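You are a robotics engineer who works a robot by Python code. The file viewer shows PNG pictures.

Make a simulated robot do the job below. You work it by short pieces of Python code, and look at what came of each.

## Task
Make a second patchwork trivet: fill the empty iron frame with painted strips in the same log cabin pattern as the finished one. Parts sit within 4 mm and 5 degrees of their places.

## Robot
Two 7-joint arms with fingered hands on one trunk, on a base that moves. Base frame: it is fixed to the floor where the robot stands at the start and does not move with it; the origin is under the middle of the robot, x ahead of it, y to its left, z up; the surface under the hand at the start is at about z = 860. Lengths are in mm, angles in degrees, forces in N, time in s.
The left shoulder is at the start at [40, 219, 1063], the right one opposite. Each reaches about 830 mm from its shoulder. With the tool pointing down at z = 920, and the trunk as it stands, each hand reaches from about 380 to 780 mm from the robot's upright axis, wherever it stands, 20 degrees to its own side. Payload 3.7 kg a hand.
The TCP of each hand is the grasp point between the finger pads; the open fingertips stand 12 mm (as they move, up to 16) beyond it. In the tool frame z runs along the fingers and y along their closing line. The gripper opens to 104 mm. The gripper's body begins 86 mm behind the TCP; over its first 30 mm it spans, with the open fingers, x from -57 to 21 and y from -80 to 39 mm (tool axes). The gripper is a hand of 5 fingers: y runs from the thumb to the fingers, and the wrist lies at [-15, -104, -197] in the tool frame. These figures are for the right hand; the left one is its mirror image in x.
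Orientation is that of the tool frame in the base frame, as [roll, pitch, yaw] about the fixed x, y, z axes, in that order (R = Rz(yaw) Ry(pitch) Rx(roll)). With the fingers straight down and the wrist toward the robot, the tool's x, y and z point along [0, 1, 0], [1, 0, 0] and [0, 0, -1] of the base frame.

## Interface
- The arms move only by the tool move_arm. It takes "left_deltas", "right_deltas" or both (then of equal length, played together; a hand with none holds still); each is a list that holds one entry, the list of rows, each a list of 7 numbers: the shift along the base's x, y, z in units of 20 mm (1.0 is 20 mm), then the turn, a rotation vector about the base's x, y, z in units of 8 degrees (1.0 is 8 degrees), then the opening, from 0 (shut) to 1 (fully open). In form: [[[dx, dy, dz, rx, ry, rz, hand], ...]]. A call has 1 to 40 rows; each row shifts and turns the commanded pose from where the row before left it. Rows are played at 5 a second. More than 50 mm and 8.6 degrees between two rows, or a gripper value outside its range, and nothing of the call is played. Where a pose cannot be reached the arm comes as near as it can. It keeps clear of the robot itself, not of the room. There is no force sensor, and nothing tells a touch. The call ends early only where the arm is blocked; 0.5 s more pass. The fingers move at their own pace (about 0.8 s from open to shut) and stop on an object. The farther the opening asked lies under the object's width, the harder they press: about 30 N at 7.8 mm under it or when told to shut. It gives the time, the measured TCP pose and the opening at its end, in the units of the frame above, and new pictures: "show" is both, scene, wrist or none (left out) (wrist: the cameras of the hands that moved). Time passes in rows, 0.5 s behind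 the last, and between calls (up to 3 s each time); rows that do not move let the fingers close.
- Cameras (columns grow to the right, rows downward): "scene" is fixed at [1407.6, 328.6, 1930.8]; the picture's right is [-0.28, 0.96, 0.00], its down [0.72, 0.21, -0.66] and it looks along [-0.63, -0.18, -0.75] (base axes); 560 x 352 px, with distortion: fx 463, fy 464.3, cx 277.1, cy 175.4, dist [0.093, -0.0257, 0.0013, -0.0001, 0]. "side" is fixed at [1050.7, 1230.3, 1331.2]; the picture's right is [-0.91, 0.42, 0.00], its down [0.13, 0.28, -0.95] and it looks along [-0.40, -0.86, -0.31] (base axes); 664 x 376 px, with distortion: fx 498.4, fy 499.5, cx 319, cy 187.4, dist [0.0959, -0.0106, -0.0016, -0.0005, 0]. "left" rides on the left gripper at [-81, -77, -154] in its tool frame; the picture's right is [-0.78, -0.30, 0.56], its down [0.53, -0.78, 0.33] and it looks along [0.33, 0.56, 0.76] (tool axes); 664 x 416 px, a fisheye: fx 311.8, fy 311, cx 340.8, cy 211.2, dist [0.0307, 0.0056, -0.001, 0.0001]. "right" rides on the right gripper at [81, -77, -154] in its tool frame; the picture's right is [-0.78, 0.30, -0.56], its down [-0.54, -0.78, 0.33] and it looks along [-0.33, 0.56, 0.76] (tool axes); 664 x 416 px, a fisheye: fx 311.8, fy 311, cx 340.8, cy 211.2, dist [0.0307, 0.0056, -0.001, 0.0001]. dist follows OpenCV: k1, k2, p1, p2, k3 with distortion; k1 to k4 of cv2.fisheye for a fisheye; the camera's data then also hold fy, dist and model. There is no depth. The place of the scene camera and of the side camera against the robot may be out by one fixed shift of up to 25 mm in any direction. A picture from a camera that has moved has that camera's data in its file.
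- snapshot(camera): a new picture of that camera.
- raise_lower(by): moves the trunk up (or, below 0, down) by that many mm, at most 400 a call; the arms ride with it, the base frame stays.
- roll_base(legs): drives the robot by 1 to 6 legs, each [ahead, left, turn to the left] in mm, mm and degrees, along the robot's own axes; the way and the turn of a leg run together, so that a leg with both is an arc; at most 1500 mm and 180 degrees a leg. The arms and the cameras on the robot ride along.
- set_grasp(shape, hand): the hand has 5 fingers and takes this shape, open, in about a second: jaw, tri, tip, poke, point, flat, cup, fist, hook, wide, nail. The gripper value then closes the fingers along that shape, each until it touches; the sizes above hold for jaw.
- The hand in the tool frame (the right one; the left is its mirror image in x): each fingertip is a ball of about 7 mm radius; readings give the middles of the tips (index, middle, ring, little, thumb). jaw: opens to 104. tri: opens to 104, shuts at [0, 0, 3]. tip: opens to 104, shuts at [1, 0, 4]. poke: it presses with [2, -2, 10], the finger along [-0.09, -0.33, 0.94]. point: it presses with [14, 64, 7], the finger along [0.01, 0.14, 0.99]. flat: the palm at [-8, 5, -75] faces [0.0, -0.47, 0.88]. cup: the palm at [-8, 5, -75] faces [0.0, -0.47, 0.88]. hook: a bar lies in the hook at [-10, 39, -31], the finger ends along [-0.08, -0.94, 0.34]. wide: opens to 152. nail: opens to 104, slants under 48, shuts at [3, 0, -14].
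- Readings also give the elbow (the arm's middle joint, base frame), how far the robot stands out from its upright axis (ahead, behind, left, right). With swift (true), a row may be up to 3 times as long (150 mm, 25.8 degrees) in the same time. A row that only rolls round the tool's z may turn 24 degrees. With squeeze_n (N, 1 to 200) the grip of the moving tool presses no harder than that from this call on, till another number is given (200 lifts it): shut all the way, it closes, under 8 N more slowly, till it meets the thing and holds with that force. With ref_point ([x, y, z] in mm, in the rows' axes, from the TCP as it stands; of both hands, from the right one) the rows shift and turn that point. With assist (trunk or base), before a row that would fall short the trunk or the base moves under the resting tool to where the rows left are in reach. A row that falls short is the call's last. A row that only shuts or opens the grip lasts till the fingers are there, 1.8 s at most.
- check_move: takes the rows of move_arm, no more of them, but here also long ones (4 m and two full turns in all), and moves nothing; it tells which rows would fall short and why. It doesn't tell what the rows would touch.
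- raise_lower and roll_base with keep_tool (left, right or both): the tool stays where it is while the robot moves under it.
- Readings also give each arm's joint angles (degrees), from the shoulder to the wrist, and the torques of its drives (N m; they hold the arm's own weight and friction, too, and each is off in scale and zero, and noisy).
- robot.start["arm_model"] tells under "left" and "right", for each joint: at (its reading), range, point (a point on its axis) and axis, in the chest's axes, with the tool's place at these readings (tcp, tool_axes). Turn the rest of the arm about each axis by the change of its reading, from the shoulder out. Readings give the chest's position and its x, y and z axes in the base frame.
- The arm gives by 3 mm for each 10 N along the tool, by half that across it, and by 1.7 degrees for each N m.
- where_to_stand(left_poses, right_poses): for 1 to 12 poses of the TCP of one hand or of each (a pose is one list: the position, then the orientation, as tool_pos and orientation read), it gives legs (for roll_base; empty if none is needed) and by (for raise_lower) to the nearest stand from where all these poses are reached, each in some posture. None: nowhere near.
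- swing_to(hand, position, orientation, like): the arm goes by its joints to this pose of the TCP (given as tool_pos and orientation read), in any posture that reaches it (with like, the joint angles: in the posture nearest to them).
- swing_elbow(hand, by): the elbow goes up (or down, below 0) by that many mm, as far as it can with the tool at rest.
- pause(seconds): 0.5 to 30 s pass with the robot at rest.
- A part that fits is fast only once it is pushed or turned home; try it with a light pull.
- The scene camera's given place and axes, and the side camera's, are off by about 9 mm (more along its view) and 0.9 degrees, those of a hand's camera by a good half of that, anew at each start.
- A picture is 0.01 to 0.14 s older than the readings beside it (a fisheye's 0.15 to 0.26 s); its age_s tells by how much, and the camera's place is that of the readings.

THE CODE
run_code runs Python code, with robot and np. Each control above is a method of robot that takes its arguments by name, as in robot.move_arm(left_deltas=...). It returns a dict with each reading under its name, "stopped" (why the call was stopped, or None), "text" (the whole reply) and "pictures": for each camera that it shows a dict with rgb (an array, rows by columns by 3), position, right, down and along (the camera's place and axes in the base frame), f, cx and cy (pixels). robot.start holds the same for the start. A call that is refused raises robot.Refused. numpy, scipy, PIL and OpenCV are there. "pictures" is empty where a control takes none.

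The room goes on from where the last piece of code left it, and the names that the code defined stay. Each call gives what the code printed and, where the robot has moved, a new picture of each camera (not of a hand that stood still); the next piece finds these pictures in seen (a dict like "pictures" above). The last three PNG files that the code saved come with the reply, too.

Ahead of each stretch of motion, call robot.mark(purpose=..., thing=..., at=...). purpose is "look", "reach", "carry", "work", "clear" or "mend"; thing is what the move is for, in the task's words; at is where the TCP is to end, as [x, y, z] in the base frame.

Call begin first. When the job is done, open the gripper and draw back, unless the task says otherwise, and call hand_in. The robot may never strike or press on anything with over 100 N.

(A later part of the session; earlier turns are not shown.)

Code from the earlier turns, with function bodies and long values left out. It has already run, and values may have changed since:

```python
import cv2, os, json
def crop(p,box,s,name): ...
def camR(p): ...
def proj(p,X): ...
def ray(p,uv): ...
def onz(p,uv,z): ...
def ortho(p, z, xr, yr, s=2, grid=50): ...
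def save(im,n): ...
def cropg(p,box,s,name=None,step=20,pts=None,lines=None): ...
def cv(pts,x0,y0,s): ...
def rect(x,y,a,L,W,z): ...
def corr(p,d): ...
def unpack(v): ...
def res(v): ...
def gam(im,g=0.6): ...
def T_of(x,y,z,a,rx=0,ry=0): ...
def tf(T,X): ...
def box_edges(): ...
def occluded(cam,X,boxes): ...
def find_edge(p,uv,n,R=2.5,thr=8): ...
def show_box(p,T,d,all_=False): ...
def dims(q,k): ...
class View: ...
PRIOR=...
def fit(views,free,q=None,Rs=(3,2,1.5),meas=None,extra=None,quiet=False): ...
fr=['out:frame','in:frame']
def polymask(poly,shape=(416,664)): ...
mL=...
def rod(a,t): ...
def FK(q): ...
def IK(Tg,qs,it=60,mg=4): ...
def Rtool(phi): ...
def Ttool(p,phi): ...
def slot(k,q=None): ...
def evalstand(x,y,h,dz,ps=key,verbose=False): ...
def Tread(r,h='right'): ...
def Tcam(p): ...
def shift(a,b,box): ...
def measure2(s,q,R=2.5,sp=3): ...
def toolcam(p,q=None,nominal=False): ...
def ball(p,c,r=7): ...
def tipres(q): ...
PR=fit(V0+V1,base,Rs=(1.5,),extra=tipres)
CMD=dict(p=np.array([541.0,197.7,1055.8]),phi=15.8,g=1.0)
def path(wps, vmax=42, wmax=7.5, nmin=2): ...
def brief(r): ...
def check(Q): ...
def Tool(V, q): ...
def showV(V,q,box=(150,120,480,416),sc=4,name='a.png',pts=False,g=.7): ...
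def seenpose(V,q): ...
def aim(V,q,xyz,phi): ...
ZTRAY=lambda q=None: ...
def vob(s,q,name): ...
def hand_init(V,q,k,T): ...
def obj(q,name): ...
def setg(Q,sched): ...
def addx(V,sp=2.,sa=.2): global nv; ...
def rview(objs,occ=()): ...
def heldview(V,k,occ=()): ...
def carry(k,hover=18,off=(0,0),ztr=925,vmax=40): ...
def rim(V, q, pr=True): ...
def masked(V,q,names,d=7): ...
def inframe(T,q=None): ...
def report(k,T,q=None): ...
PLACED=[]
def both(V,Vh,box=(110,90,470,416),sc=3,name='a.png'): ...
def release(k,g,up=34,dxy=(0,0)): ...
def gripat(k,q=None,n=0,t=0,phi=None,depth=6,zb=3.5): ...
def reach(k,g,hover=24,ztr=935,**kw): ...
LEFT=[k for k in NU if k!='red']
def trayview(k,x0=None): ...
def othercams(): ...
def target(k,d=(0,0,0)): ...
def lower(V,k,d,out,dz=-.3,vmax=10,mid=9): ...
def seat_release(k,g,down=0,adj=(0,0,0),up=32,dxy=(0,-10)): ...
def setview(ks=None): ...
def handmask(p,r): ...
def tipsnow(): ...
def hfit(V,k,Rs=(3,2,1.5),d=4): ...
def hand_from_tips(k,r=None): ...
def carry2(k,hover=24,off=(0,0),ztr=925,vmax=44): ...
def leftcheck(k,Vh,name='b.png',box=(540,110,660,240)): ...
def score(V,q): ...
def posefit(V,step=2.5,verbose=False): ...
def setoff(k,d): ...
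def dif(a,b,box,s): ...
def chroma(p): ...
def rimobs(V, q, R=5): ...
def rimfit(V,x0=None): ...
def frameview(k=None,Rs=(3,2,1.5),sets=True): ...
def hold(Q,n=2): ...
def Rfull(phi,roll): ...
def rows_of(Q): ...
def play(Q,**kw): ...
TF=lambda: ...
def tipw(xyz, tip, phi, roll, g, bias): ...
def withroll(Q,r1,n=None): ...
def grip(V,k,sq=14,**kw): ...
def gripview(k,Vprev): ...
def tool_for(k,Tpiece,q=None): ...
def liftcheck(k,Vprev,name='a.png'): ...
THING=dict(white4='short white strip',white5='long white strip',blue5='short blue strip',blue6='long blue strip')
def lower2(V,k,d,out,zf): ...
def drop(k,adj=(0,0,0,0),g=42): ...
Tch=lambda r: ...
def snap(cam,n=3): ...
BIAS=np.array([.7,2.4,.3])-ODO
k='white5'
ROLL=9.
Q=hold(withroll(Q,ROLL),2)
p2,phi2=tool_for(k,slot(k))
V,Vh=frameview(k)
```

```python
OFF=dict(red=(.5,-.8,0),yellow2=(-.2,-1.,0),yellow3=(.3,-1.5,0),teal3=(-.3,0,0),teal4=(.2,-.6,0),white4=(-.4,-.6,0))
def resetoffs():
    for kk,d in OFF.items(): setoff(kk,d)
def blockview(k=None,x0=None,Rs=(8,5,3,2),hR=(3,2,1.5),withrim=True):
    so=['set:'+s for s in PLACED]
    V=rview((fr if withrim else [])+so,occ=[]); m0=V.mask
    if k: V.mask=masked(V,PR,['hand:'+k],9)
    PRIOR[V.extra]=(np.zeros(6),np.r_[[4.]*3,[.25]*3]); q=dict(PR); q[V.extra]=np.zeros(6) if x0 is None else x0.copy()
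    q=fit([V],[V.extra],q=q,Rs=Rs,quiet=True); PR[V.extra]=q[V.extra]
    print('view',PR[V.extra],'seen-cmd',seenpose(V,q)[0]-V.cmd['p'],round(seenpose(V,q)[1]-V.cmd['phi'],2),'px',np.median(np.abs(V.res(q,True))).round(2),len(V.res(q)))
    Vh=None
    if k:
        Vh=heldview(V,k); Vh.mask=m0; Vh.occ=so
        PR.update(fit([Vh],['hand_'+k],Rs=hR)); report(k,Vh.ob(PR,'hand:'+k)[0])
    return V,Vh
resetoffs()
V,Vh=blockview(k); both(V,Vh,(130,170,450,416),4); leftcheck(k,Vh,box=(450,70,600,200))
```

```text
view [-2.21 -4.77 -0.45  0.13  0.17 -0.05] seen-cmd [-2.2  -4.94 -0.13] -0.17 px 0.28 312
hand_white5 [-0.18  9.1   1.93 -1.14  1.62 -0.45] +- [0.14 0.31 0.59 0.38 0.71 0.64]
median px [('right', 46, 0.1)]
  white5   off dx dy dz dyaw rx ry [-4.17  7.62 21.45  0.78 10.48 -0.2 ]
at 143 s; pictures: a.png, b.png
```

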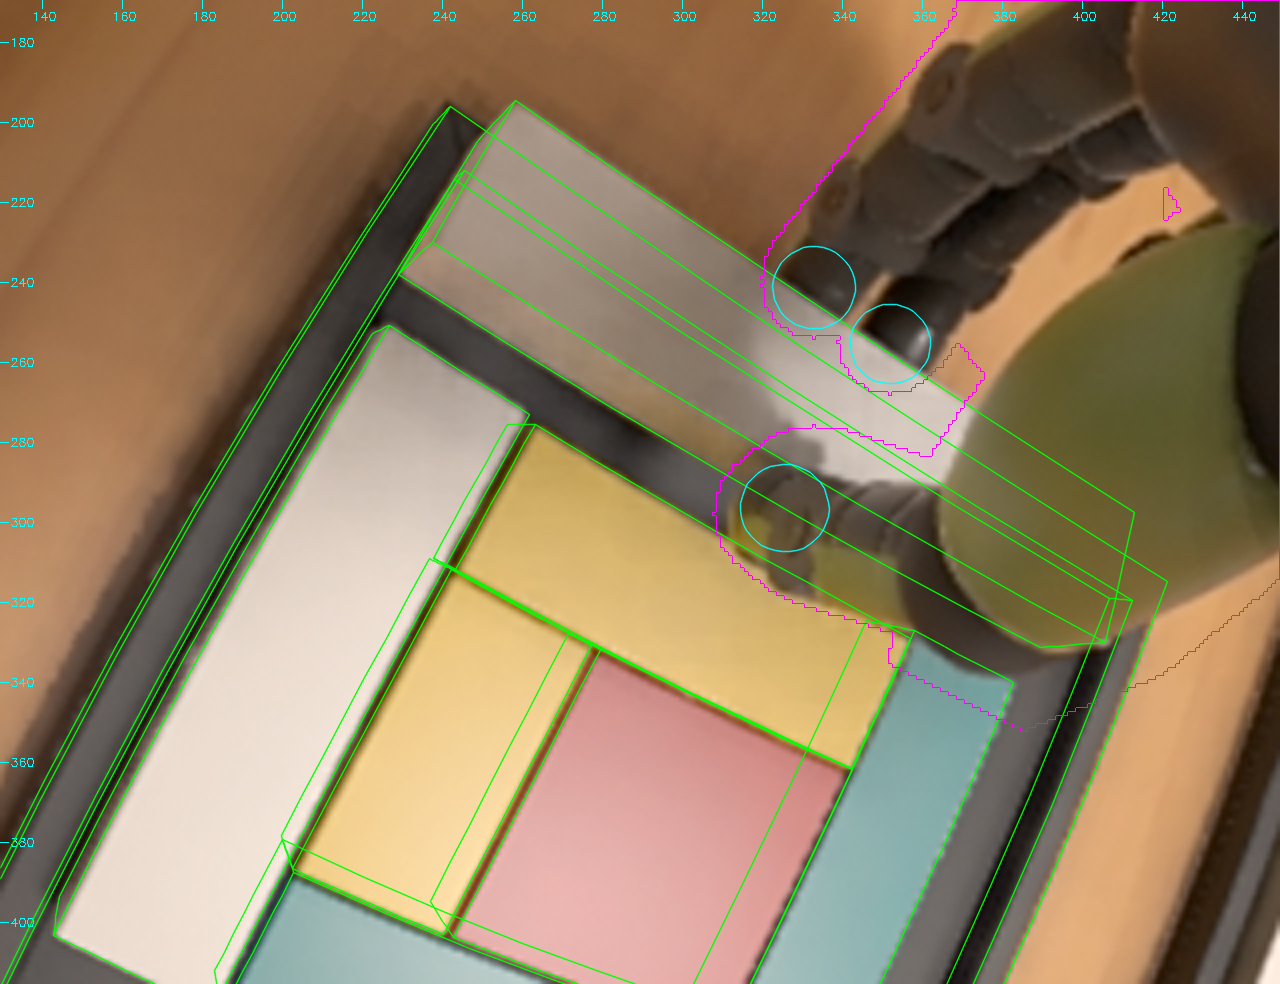

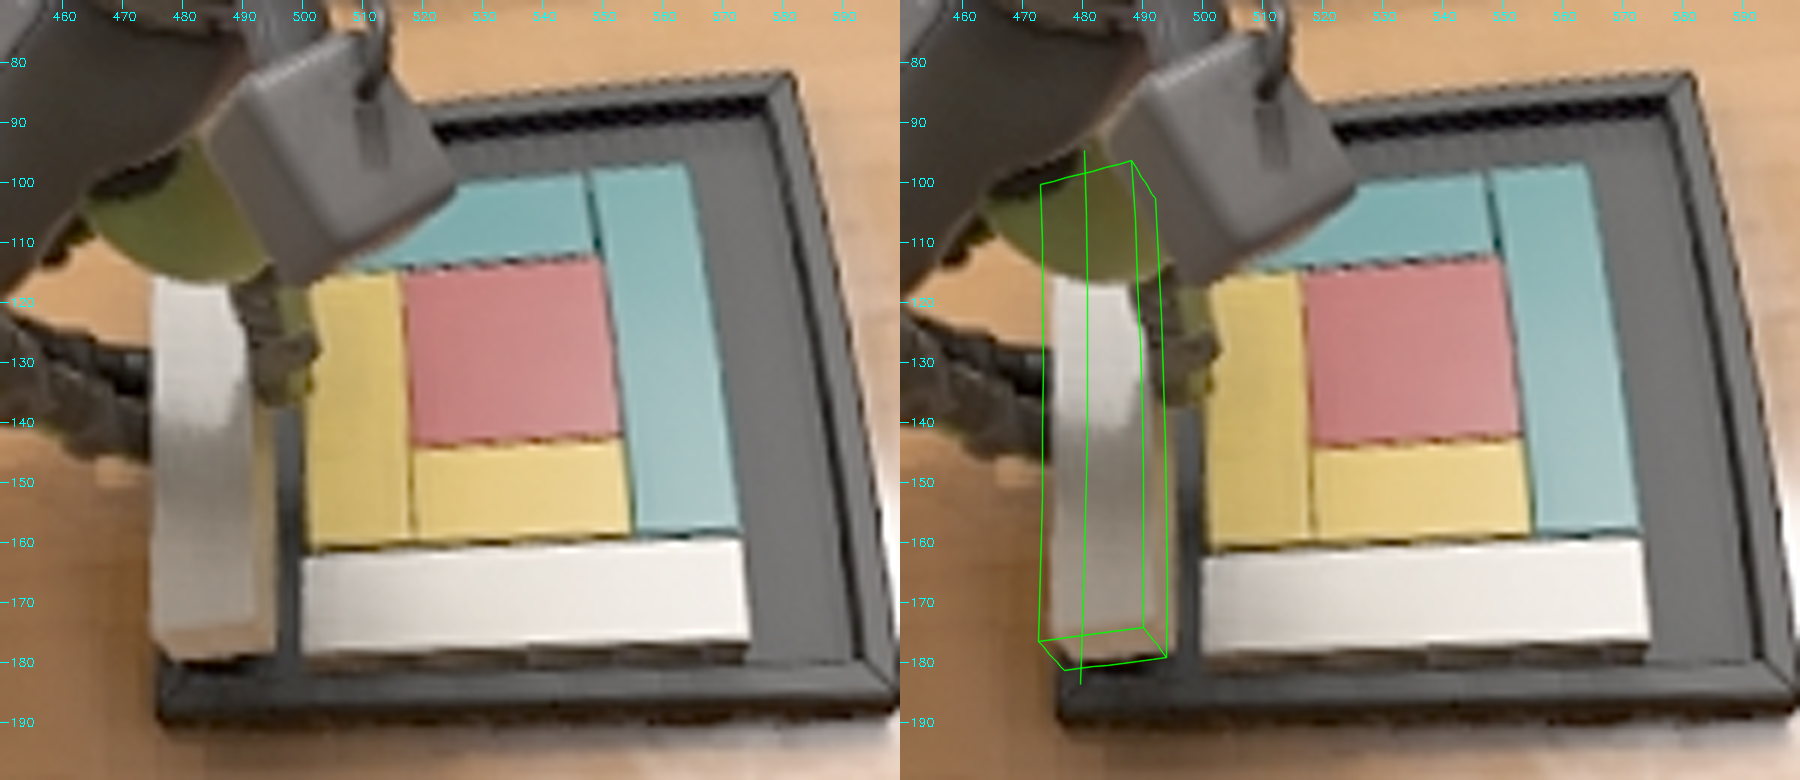

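```python
L=snap('left'); save(gam(L['rgb'],.7),'a.png')
```

```text
at 143 s; pictures: a.png
```

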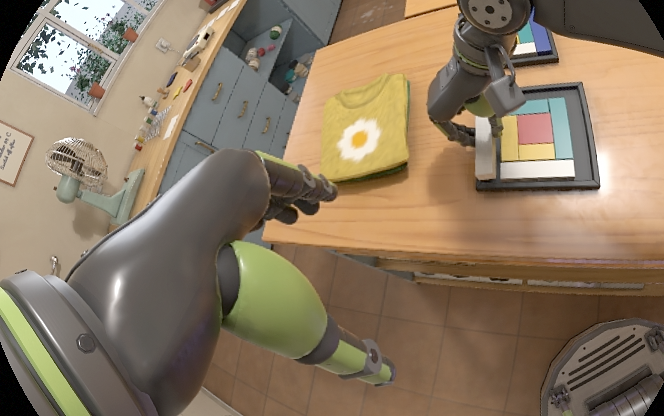

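```python
WX=np.array([3.,0,-1,.17,-.17,-.22])
def leftjoint(k,V,Vh,poly,box=(450,70,610,200),name='b.png',Rs=(3,2,1.5),sc=6):
    global WX
    L=snap('left'); m=np.zeros((416,664),np.uint8)
    for pl in poly: cv2.fillPoly(m,[np.array(pl,np.int32)],1)
    m=(m>0)|mL; so=['set:'+s for s in PLACED]
    W=View('left',L,fr+so+['out:frame0']*('out:frame0' not in fr),m); addx(W,5,.3); PR[W.extra]=WX.copy()
    if k:
        mk=np.zeros(m.shape,np.uint8); cv2.fillPoly(mk,[cv2.convexHull(np.concatenate(show_box(W.camera(PR),*Vh.ob(PR,'hand:'+k))).astype(np.int32))],1)
        W.mask=m|(cv2.dilate(mk,np.ones((7,7)))>0)
    q=fit([W],[W.extra],Rs=(4,2.5,1.5),quiet=True); PR[W.extra]=q[W.extra]; WX=q[W.extra].copy(); print('left',WX,np.median(np.abs(W.res(q,True))).round(2),len(W.res(q)))
    Wh=None
    if k:
        Wh=View('left',L,['hand:'+k],m,occ=so); Wh.extra=W.extra
        Wh.ob=lambda q,n:(Vh.ob(q,n) if n.startswith('hand:') else obj(q,n))
        q=fit([V,Vh,W,Wh],[V.extra,W.extra,'hand_'+k],Rs=Rs,meas=[V,Vh,Wh]); report(k,Vh.ob(q,'hand:'+k)[0],q)
        print('seen-cmd',seenpose(V,q)[0]-V.cmd['p'],round(seenpose(V,q)[1]-V.cmd['phi'],2))
    pl=W.camera(q); pl['rgb']=gam(pl['rgb'],.7); Ls=sum([show_box(pl,*obj(q,n))for n in so+['out:frame']],[])+show_box(pl,*obj(q,'in:frame'),True)
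    if k: Ls+=show_box(pl,*Vh.ob(q,'hand:'+k))
    save(np.hstack([cropg(pl,box,sc,step=10),cropg(pl,box,sc,lines=Ls,step=10,pts=np.concatenate([o[1] for o in Wh.obs.values()]) if Wh and Wh.obs else None)]),name)
    return W,Wh,q
poly=[[(425,0),(664,0),(664,65),(560,30),(518,60),(528,103),(503,118),(505,139),(488,140),(486,119),(470,119),(470,150),(425,130)]]
print(fr)
W,Wh,q=leftjoint(k,V,Vh,poly)
```

```text
['out:frame', 'in:frame']
left [-1.23  0.61 -0.19 -0.04 -0.22 -0.  ] 0.24 389
v74 [-2.39 -4.45 -0.56  0.2   0.23  0.01] +- [0.3  0.56 0.38 0.18 0.09 0.08]
v76 [-2.22  0.2  -0.9  -0.11 -0.18  0.04] +- [1.12 0.9  1.07 0.11 0.18 0.08]
hand_white5 [-0.3   9.52  2.6  -0.49  1.41 -1.63] +- [0.1  0.28 0.54 0.24 0.76 0.38]
median px [('right', 307, 0.29), ('right', 54, 0.23), ('left', 389, 0.24), ('left', 49, 0.16)]
  white5   off dx dy dz dyaw rx ry [-4.02  7.21 22.21  1.22 10.17 -1.47]
seen-cmd [-2.17 -5.04 -0.08] -0.19
at 143 s; pictures: b.png
```

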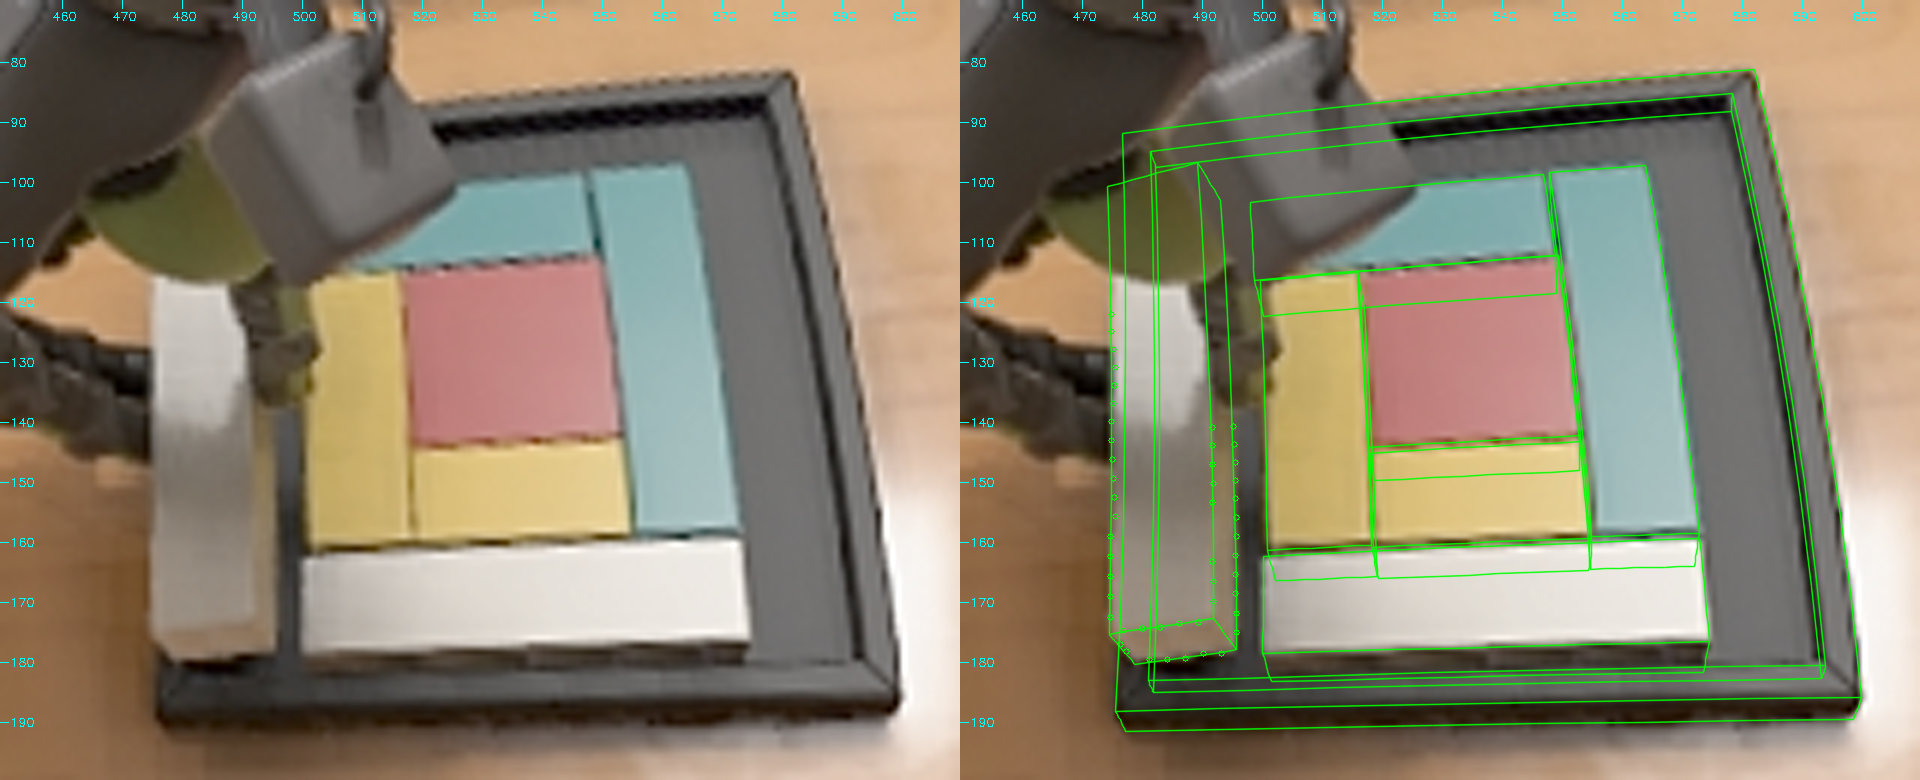

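```python
PR.update({n:q[n] for n in (V.extra,'hand_'+k)}); PR['hand_'+k][[2,3,5]]=[2.4,-.7,-1.1]
def clearance(k,V,Vh,q=None):
    q=q or PR; T,d=Vh.ob(q,'hand:'+k); M=inframe(T,q)
    C=tf(M,np.array([[a*.5,b*.5,-1] for a in(-1,1) for b in(-1,1)])*d); print('bottom corners',C.round(1).tolist())
    tp=tf(inframe(Tool(V,q),q),np.array(V.r['right_fingertips'])[[0,1,4]]); print('tips (z of ball bottom)',(tp-[0,0,6.8]).round(1).tolist())
clearance(k,V,Vh)
ROLL=12.
lower2(V,k,(-.2,3.6,0),out=(0,1.5),zf=10.5)
V,Vh=blockview(k,x0=PR[V.extra],Rs=(4,3,2)); both(V,Vh,(130,170,450,416),4)
W,Wh,q=leftjoint(k,V,Vh,poly); clearance(k,V,Vh); clearance(k,V,Vh,q)
```

```text
bottom corners [[46.5, 82.2, 3.0], [47.1, 57.7, 7.4], [-81.3, 79.7, 5.1], [-80.7, 55.2, 9.5]]
tips (z of ball bottom) [[-25.4, 88.7, 5.9], [-8.9, 88.0, 6.0], [-16.4, 54.6, 12.2]]
[[540.23 461.9  896.97  92.54   0.    12.  ]
 [541.47 461.25 891.2   92.54   0.    12.  ]
 [541.47 461.25 888.56  92.54   0.    12.  ]
 [541.47 460.65 888.56  92.54   0.    12.  ]
 [541.47 460.05 888.56  92.54   0.    12.  ]
 [541.47 459.75 888.56  92.54   0.    12.  ]]
t 144.9 stopped None | pos [541.9, 456.4, 889.5] cmd [541.5 459.8 888.6] | ori [-167.8, 0.0, -177.8] cmd yaw 182.5 | gap 14.0 cmd 0.0
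  tips [[7.6, 9.1, 4.1], [-8.8, 7.9, 4.2], [-25.8, -3.9, -65.8], [-36.9, -5.6, -70.0], [-0.2, -25.8, 3.2]] 
  q [94.9, -12.8, -94.7, 19.7, 107.5, -69.9, -25.6] elbow [430.7, 132.7, 1089.6] chest [76.0, 38.1, 1063.9]
view [-0.27 -3.76  0.96  0.16  0.08 -0.13] seen-cmd [-1.66 -4.27 -0.02] -0.37 px 0.26 279
hand_white5 [-0.27  9.54  2.34 -0.83 -0.7  -0.65] +- [0.1  0.31 0.57 0.28 0.64 0.47]
median px [('right', 61, 0.13)]
  white5   off dx dy dz dyaw rx ry [ 0.29  4.32 10.49 -0.44 11.27 -0.56]
left [-0.96  1.51  1.86  0.12 -0.09 -0.06] 0.26 375
v77 [-0.28 -3.63  0.9   0.18  0.11 -0.08] +- [0.34 0.53 0.36 0.18 0.09 0.09]
v78 [-2.34  0.68  0.05  0.01 -0.11  0.07] +- [1.23 0.96 1.14 0.12 0.19 0.09]
hand_white5 [-0.26  9.72  2.69 -0.69 -0.43 -0.94] +- [0.1  0.28 0.52 0.25 0.6  0.41]
median px [('right', 290, 0.28), ('right', 61, 0.17), ('left', 375, 0.24), ('left', 50, 0.15)]
  white5   off dx dy dz dyaw rx ry [ 0.32  4.18 10.92 -0.4  11.5  -0.89]
seen-cmd [-1.62 -4.31  0.03] -0.4
bottom corners [[51.2, 77.3, -8.3], [51.1, 52.8, -3.4], [-76.6, 78.2, -7.0], [-76.7, 53.8, -2.2]]
tips (z of ball bottom) [[-20.6, 85.5, -6.5], [-4.2, 84.5, -6.3], [-12.5, 51.6, 1.7]]
bottom corners [[51.1, 77.1, -8.3], [51.0, 52.7, -3.3], [-76.7, 78.0, -6.3], [-76.8, 53.6, -1.3]]
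tips (z of ball bottom) [[-20.6, 85.5, -6.4], [-4.2, 84.4, -6.3], [-12.5, 51.6, 1.7]]
at 145 s; pictures: scene, right, side, a.png, b.png
```

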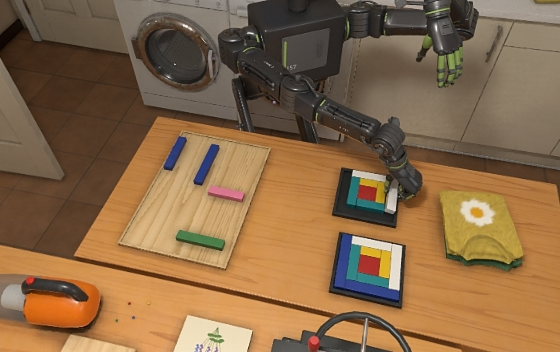

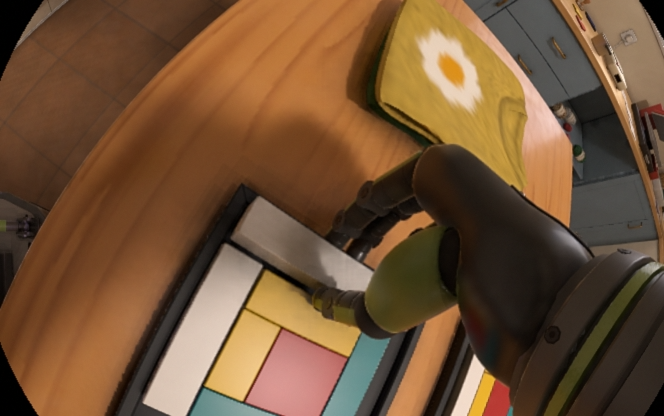

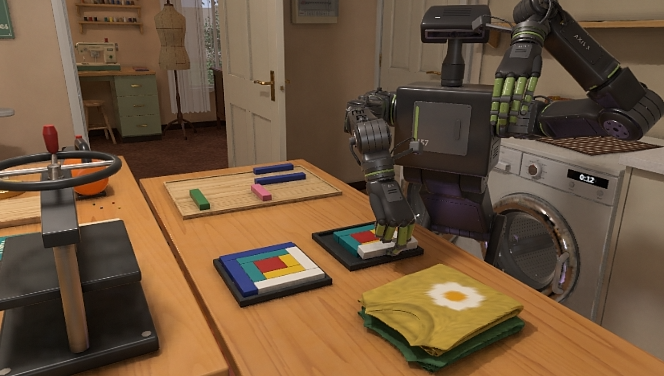

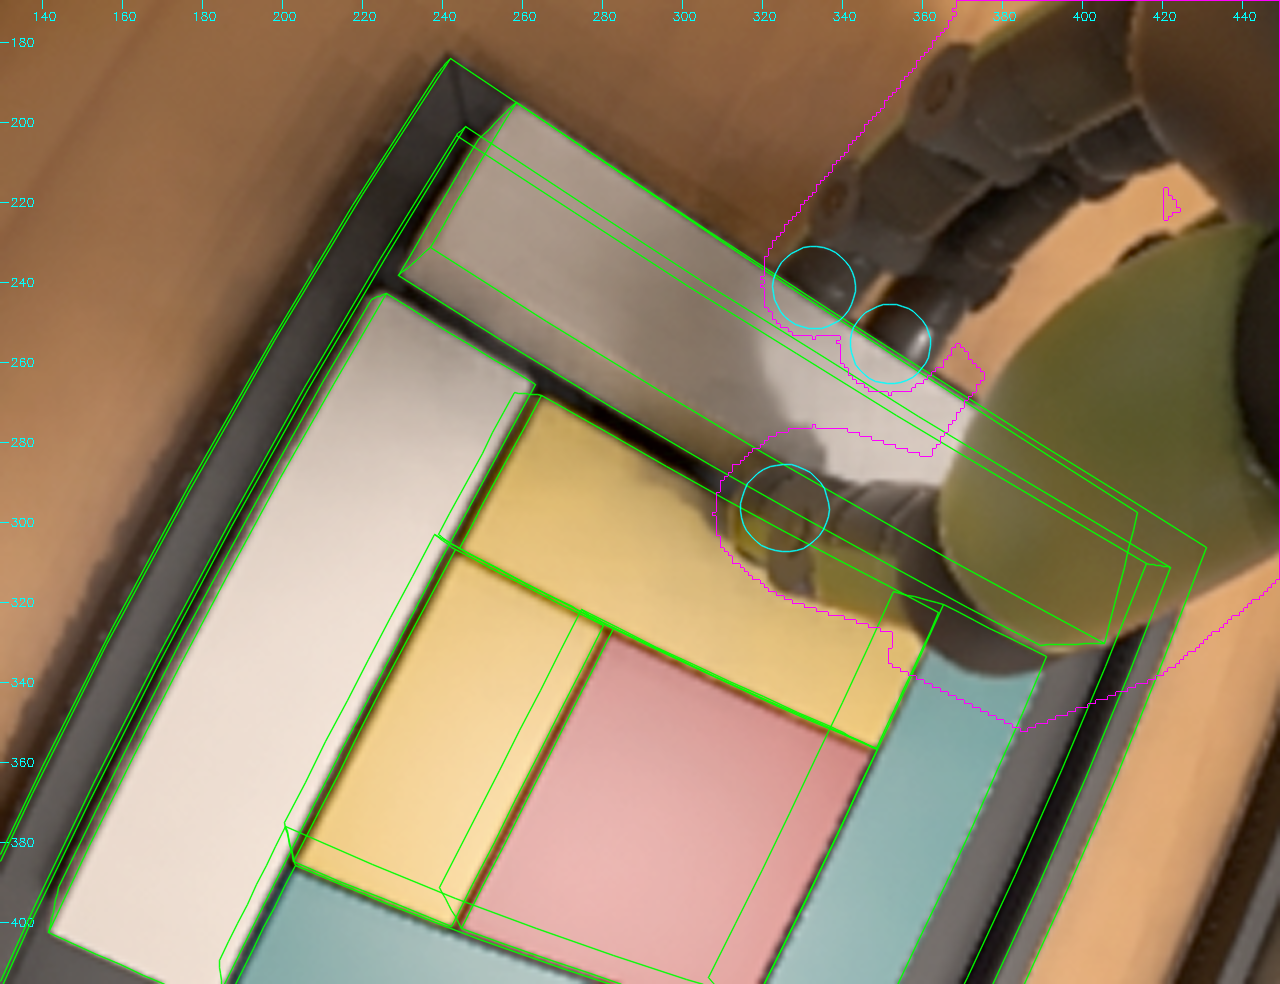

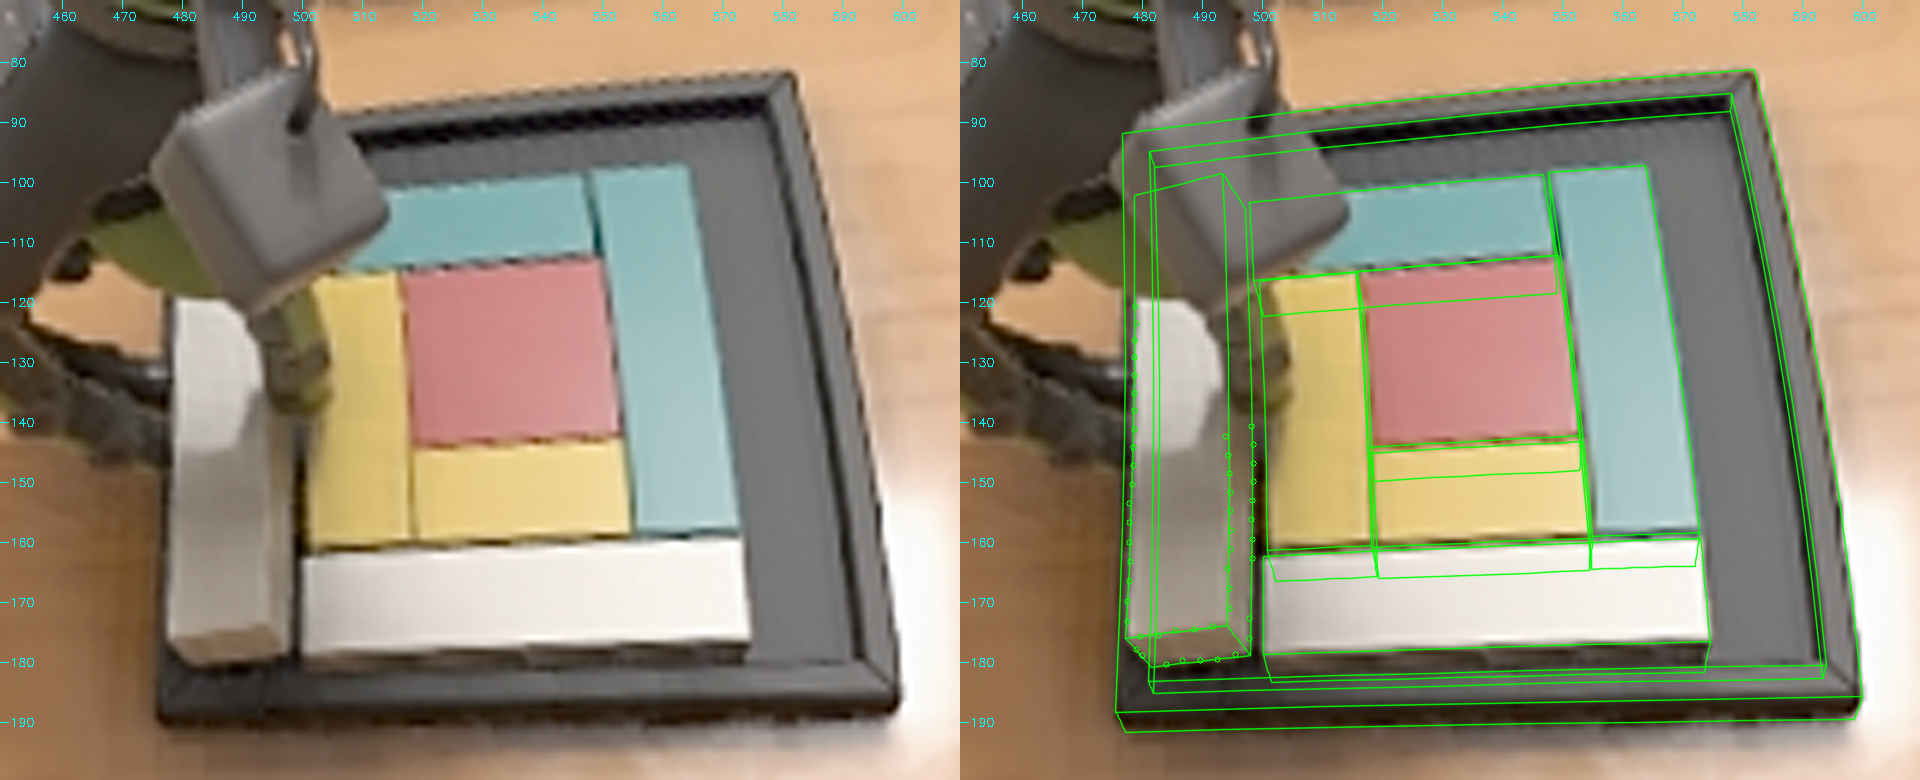

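```python
drop(k,adj=(-.35,-1.9,-.3,.6),g=70)
setoff(k,(-.2,0,0))
robot.pause(seconds=.5)
V,_=blockview(None,x0=PR[V.extra],Rs=(4,3,2)); both(V,None,(130,150,450,416),4)
W,Wh,q=leftjoint(None,V,None,poly)
```

```text
t 147.0 stopped None | pos [541.1, 454.5, 889.9] cmd [541.1 457.9 888.3] | ori [-167.7, 0.0, -176.9] cmd yaw 183.1 | gap 69.7 cmd 70.0
  tips [[8.9, 41.6, 4.3], [-9.3, 41.7, 4.3], [-24.9, -7.6, -56.5], [-36.2, -8.0, -63.4], [0.2, -42.9, 2.8]] 
  q [95.0, -11.9, -94.6, 21.2, 107.5, -70.0, -25.8] elbow [434.8, 130.8, 1087.8] chest [76.0, 38.1, 1063.9]
view [ 1.65 -3.5   3.22  0.03 -0.19  0.32] seen-cmd [ 1.04 -4.96 -1.68] -0.48 px 0.35 305
left [-0.37  2.2   3.05  0.12 -0.01 -0.24] 0.28 426
at 147 s; pictures: scene, right, side, a.png, b.png
```

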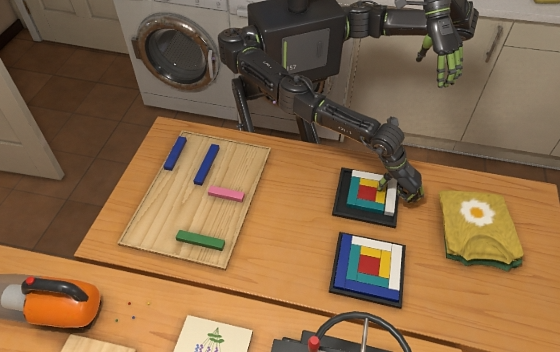

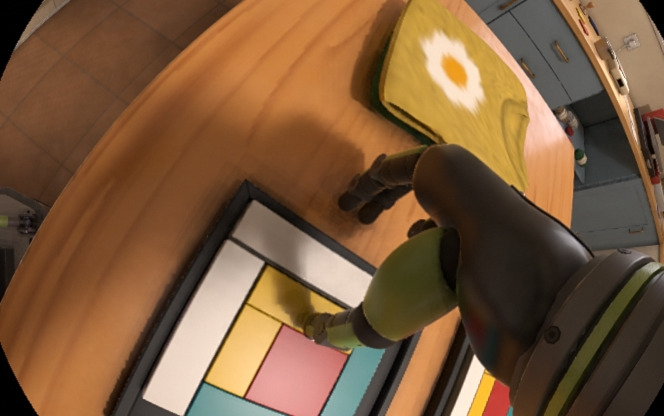

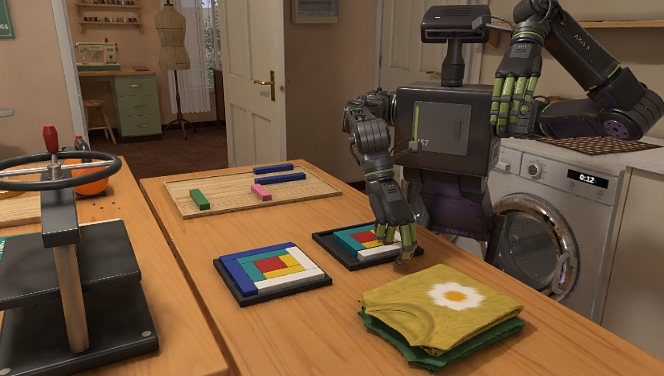

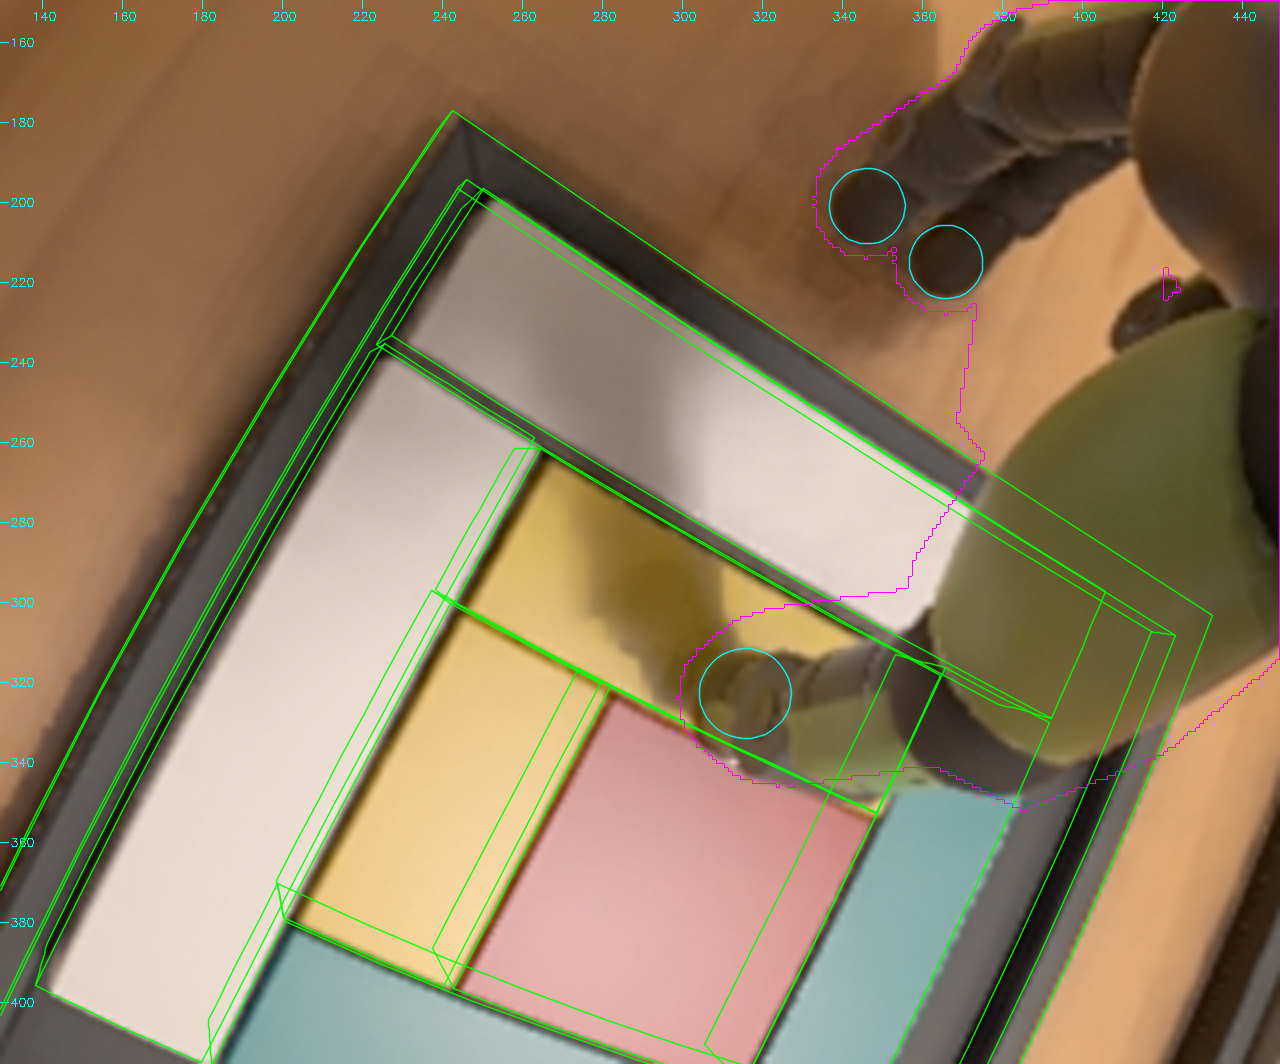

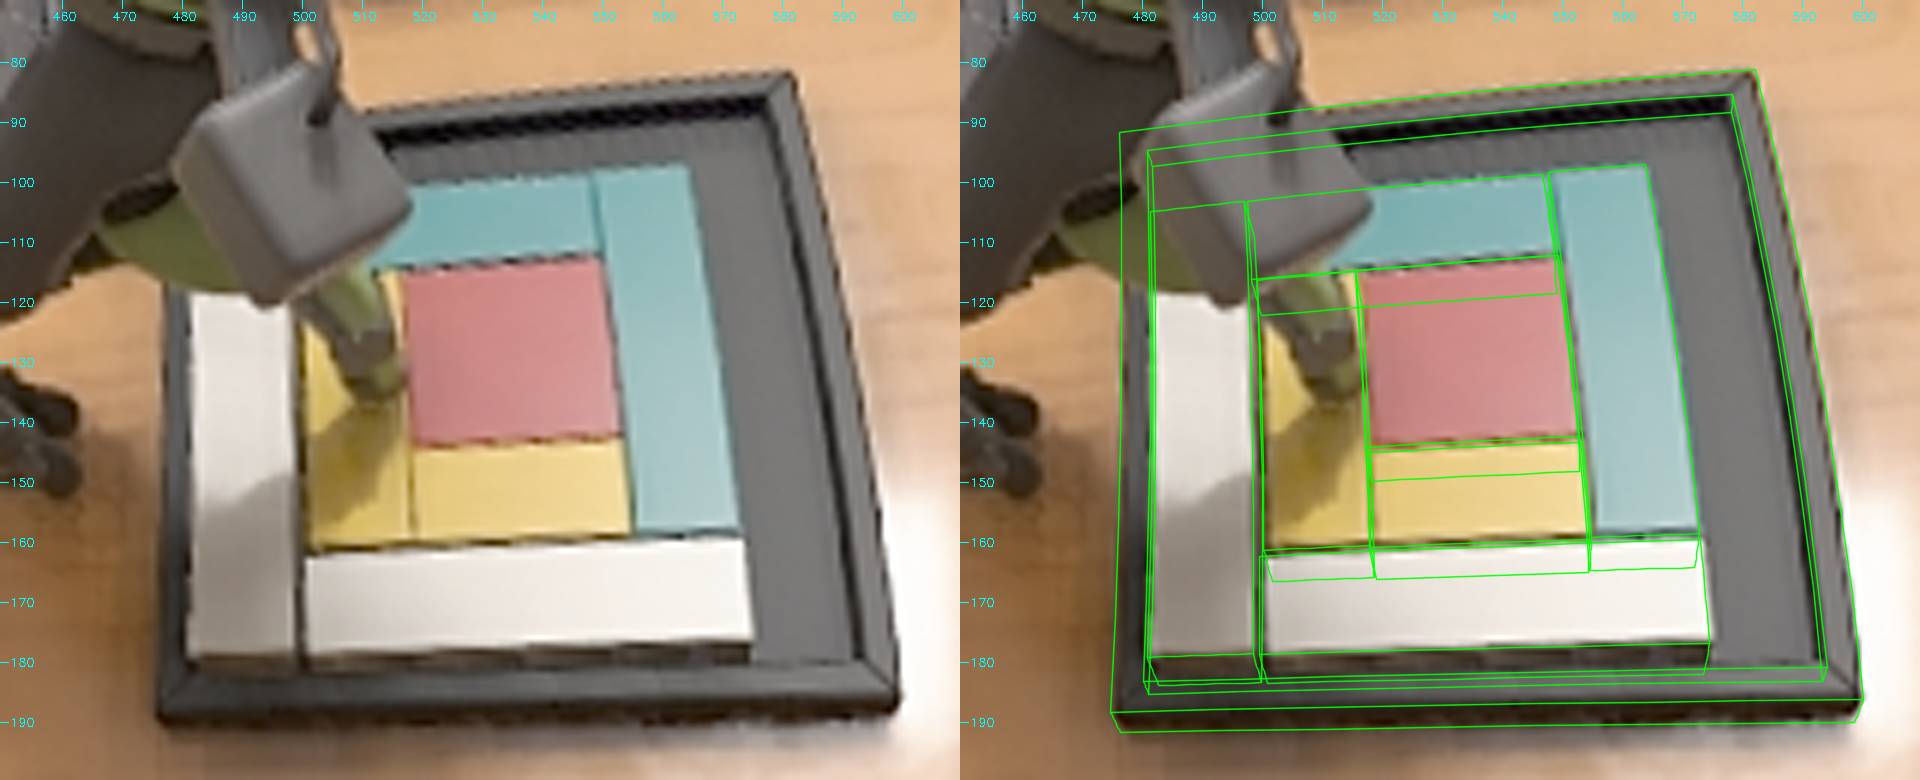

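```python
OFF.update(white5=(-.2,0,0),white4=(-.4,-1.3,0),teal3=(-.3,-.8,0)); resetoffs()
s=CMD['p']; e=s+[0,-8,36]
robot.mark(purpose='clear',thing=THING[k],at=[float(x) for x in e.round()])
Q=setg(path([(s[0],s[1],s[2]+16,CMD['phi'],0),(*e,CMD['phi'],0)],vmax=20),[]); Q=withroll(Q,9); play(Q)
k='blue5'; ROLL=0.; TB=np.array([1.5,1.5,0])
Q,p=reach(k,36,hover=22,ztr=926,depth=4.7,zb=3.3,t=4.5); Q=hold(withroll(Q,ROLL,8),2); check(Q)
robot.mark(purpose='reach',thing=THING[k],at=[float(x) for x in p.round()])
play(Q)
V=trayview(k,x0=np.array([-1,-5,1,0,0,0.])); showV(V,PR,(150,60,520,416),3);
W,Wh,q=leftjoint(None,V,None,[])
```

```text
t 148.7 stopped None | pos [539.9, 447.0, 924.4] cmd [541.1 449.9 924.3] | ori [-170.5, -0.1, -177.0] cmd yaw 183.1 | gap 69.7 cmd 70.0
  tips [[8.9, 41.6, 4.3], [-9.3, 41.7, 4.3], [-24.9, -7.6, -56.5], [-36.2, -7.4, -61.4], [0.2, -42.9, 2.8]] 
  q [98.4, -4.7, -92.8, 34.0, 106.7, -68.9, -19.7] elbow [461.3, 100.9, 1112.2] chest [76.0, 38.1, 1063.9]
every row is in reach
right fingertips at the last pose, as now bent (base frame): [[545.0, -170.0, 902.0], [563.0, -170.0, 902.0], [581.0, -218.0, 962.0], [593.0, -218.0, 968.0], [557.0, -255.0, 903.0]]
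t 153.2 stopped None | pos [555.2, -211.2, 907.0] cmd [ 555.3 -208.7  905.6] | ori [-180.0, 0.1, -177.6] cmd yaw 182.6 | gap 37.0 cmd 36.0
  tips [[8.5, 24.9, 4.2], [-8.9, 25.1, 3.9], [-24.9, -7.6, -56.5], [-36.6, -7.4, -62.3], [1.0, -25.6, 3.0]] 
  q [109.2, 116.3, -93.2, 107.7, 119.3, -88.9, -61.1] elbow [313.6, -425.3, 1025.4] chest [76.1, 36.2, 1067.0]
view [ 0.16 -4.27 -1.22  0.09 -0.27  0.08] seen-cmd [-1.65 -4.72  2.61] -0.23 px 0.19 blue5 [ 554.1  -215.6     2.38] [ 0.1  -0.89 -0.2 ]
left [-0.98  1.59  2.97 -0.    0.13 -0.12] 0.24 556
at 153 s; pictures: scene, right, side, a.png, b.png
```

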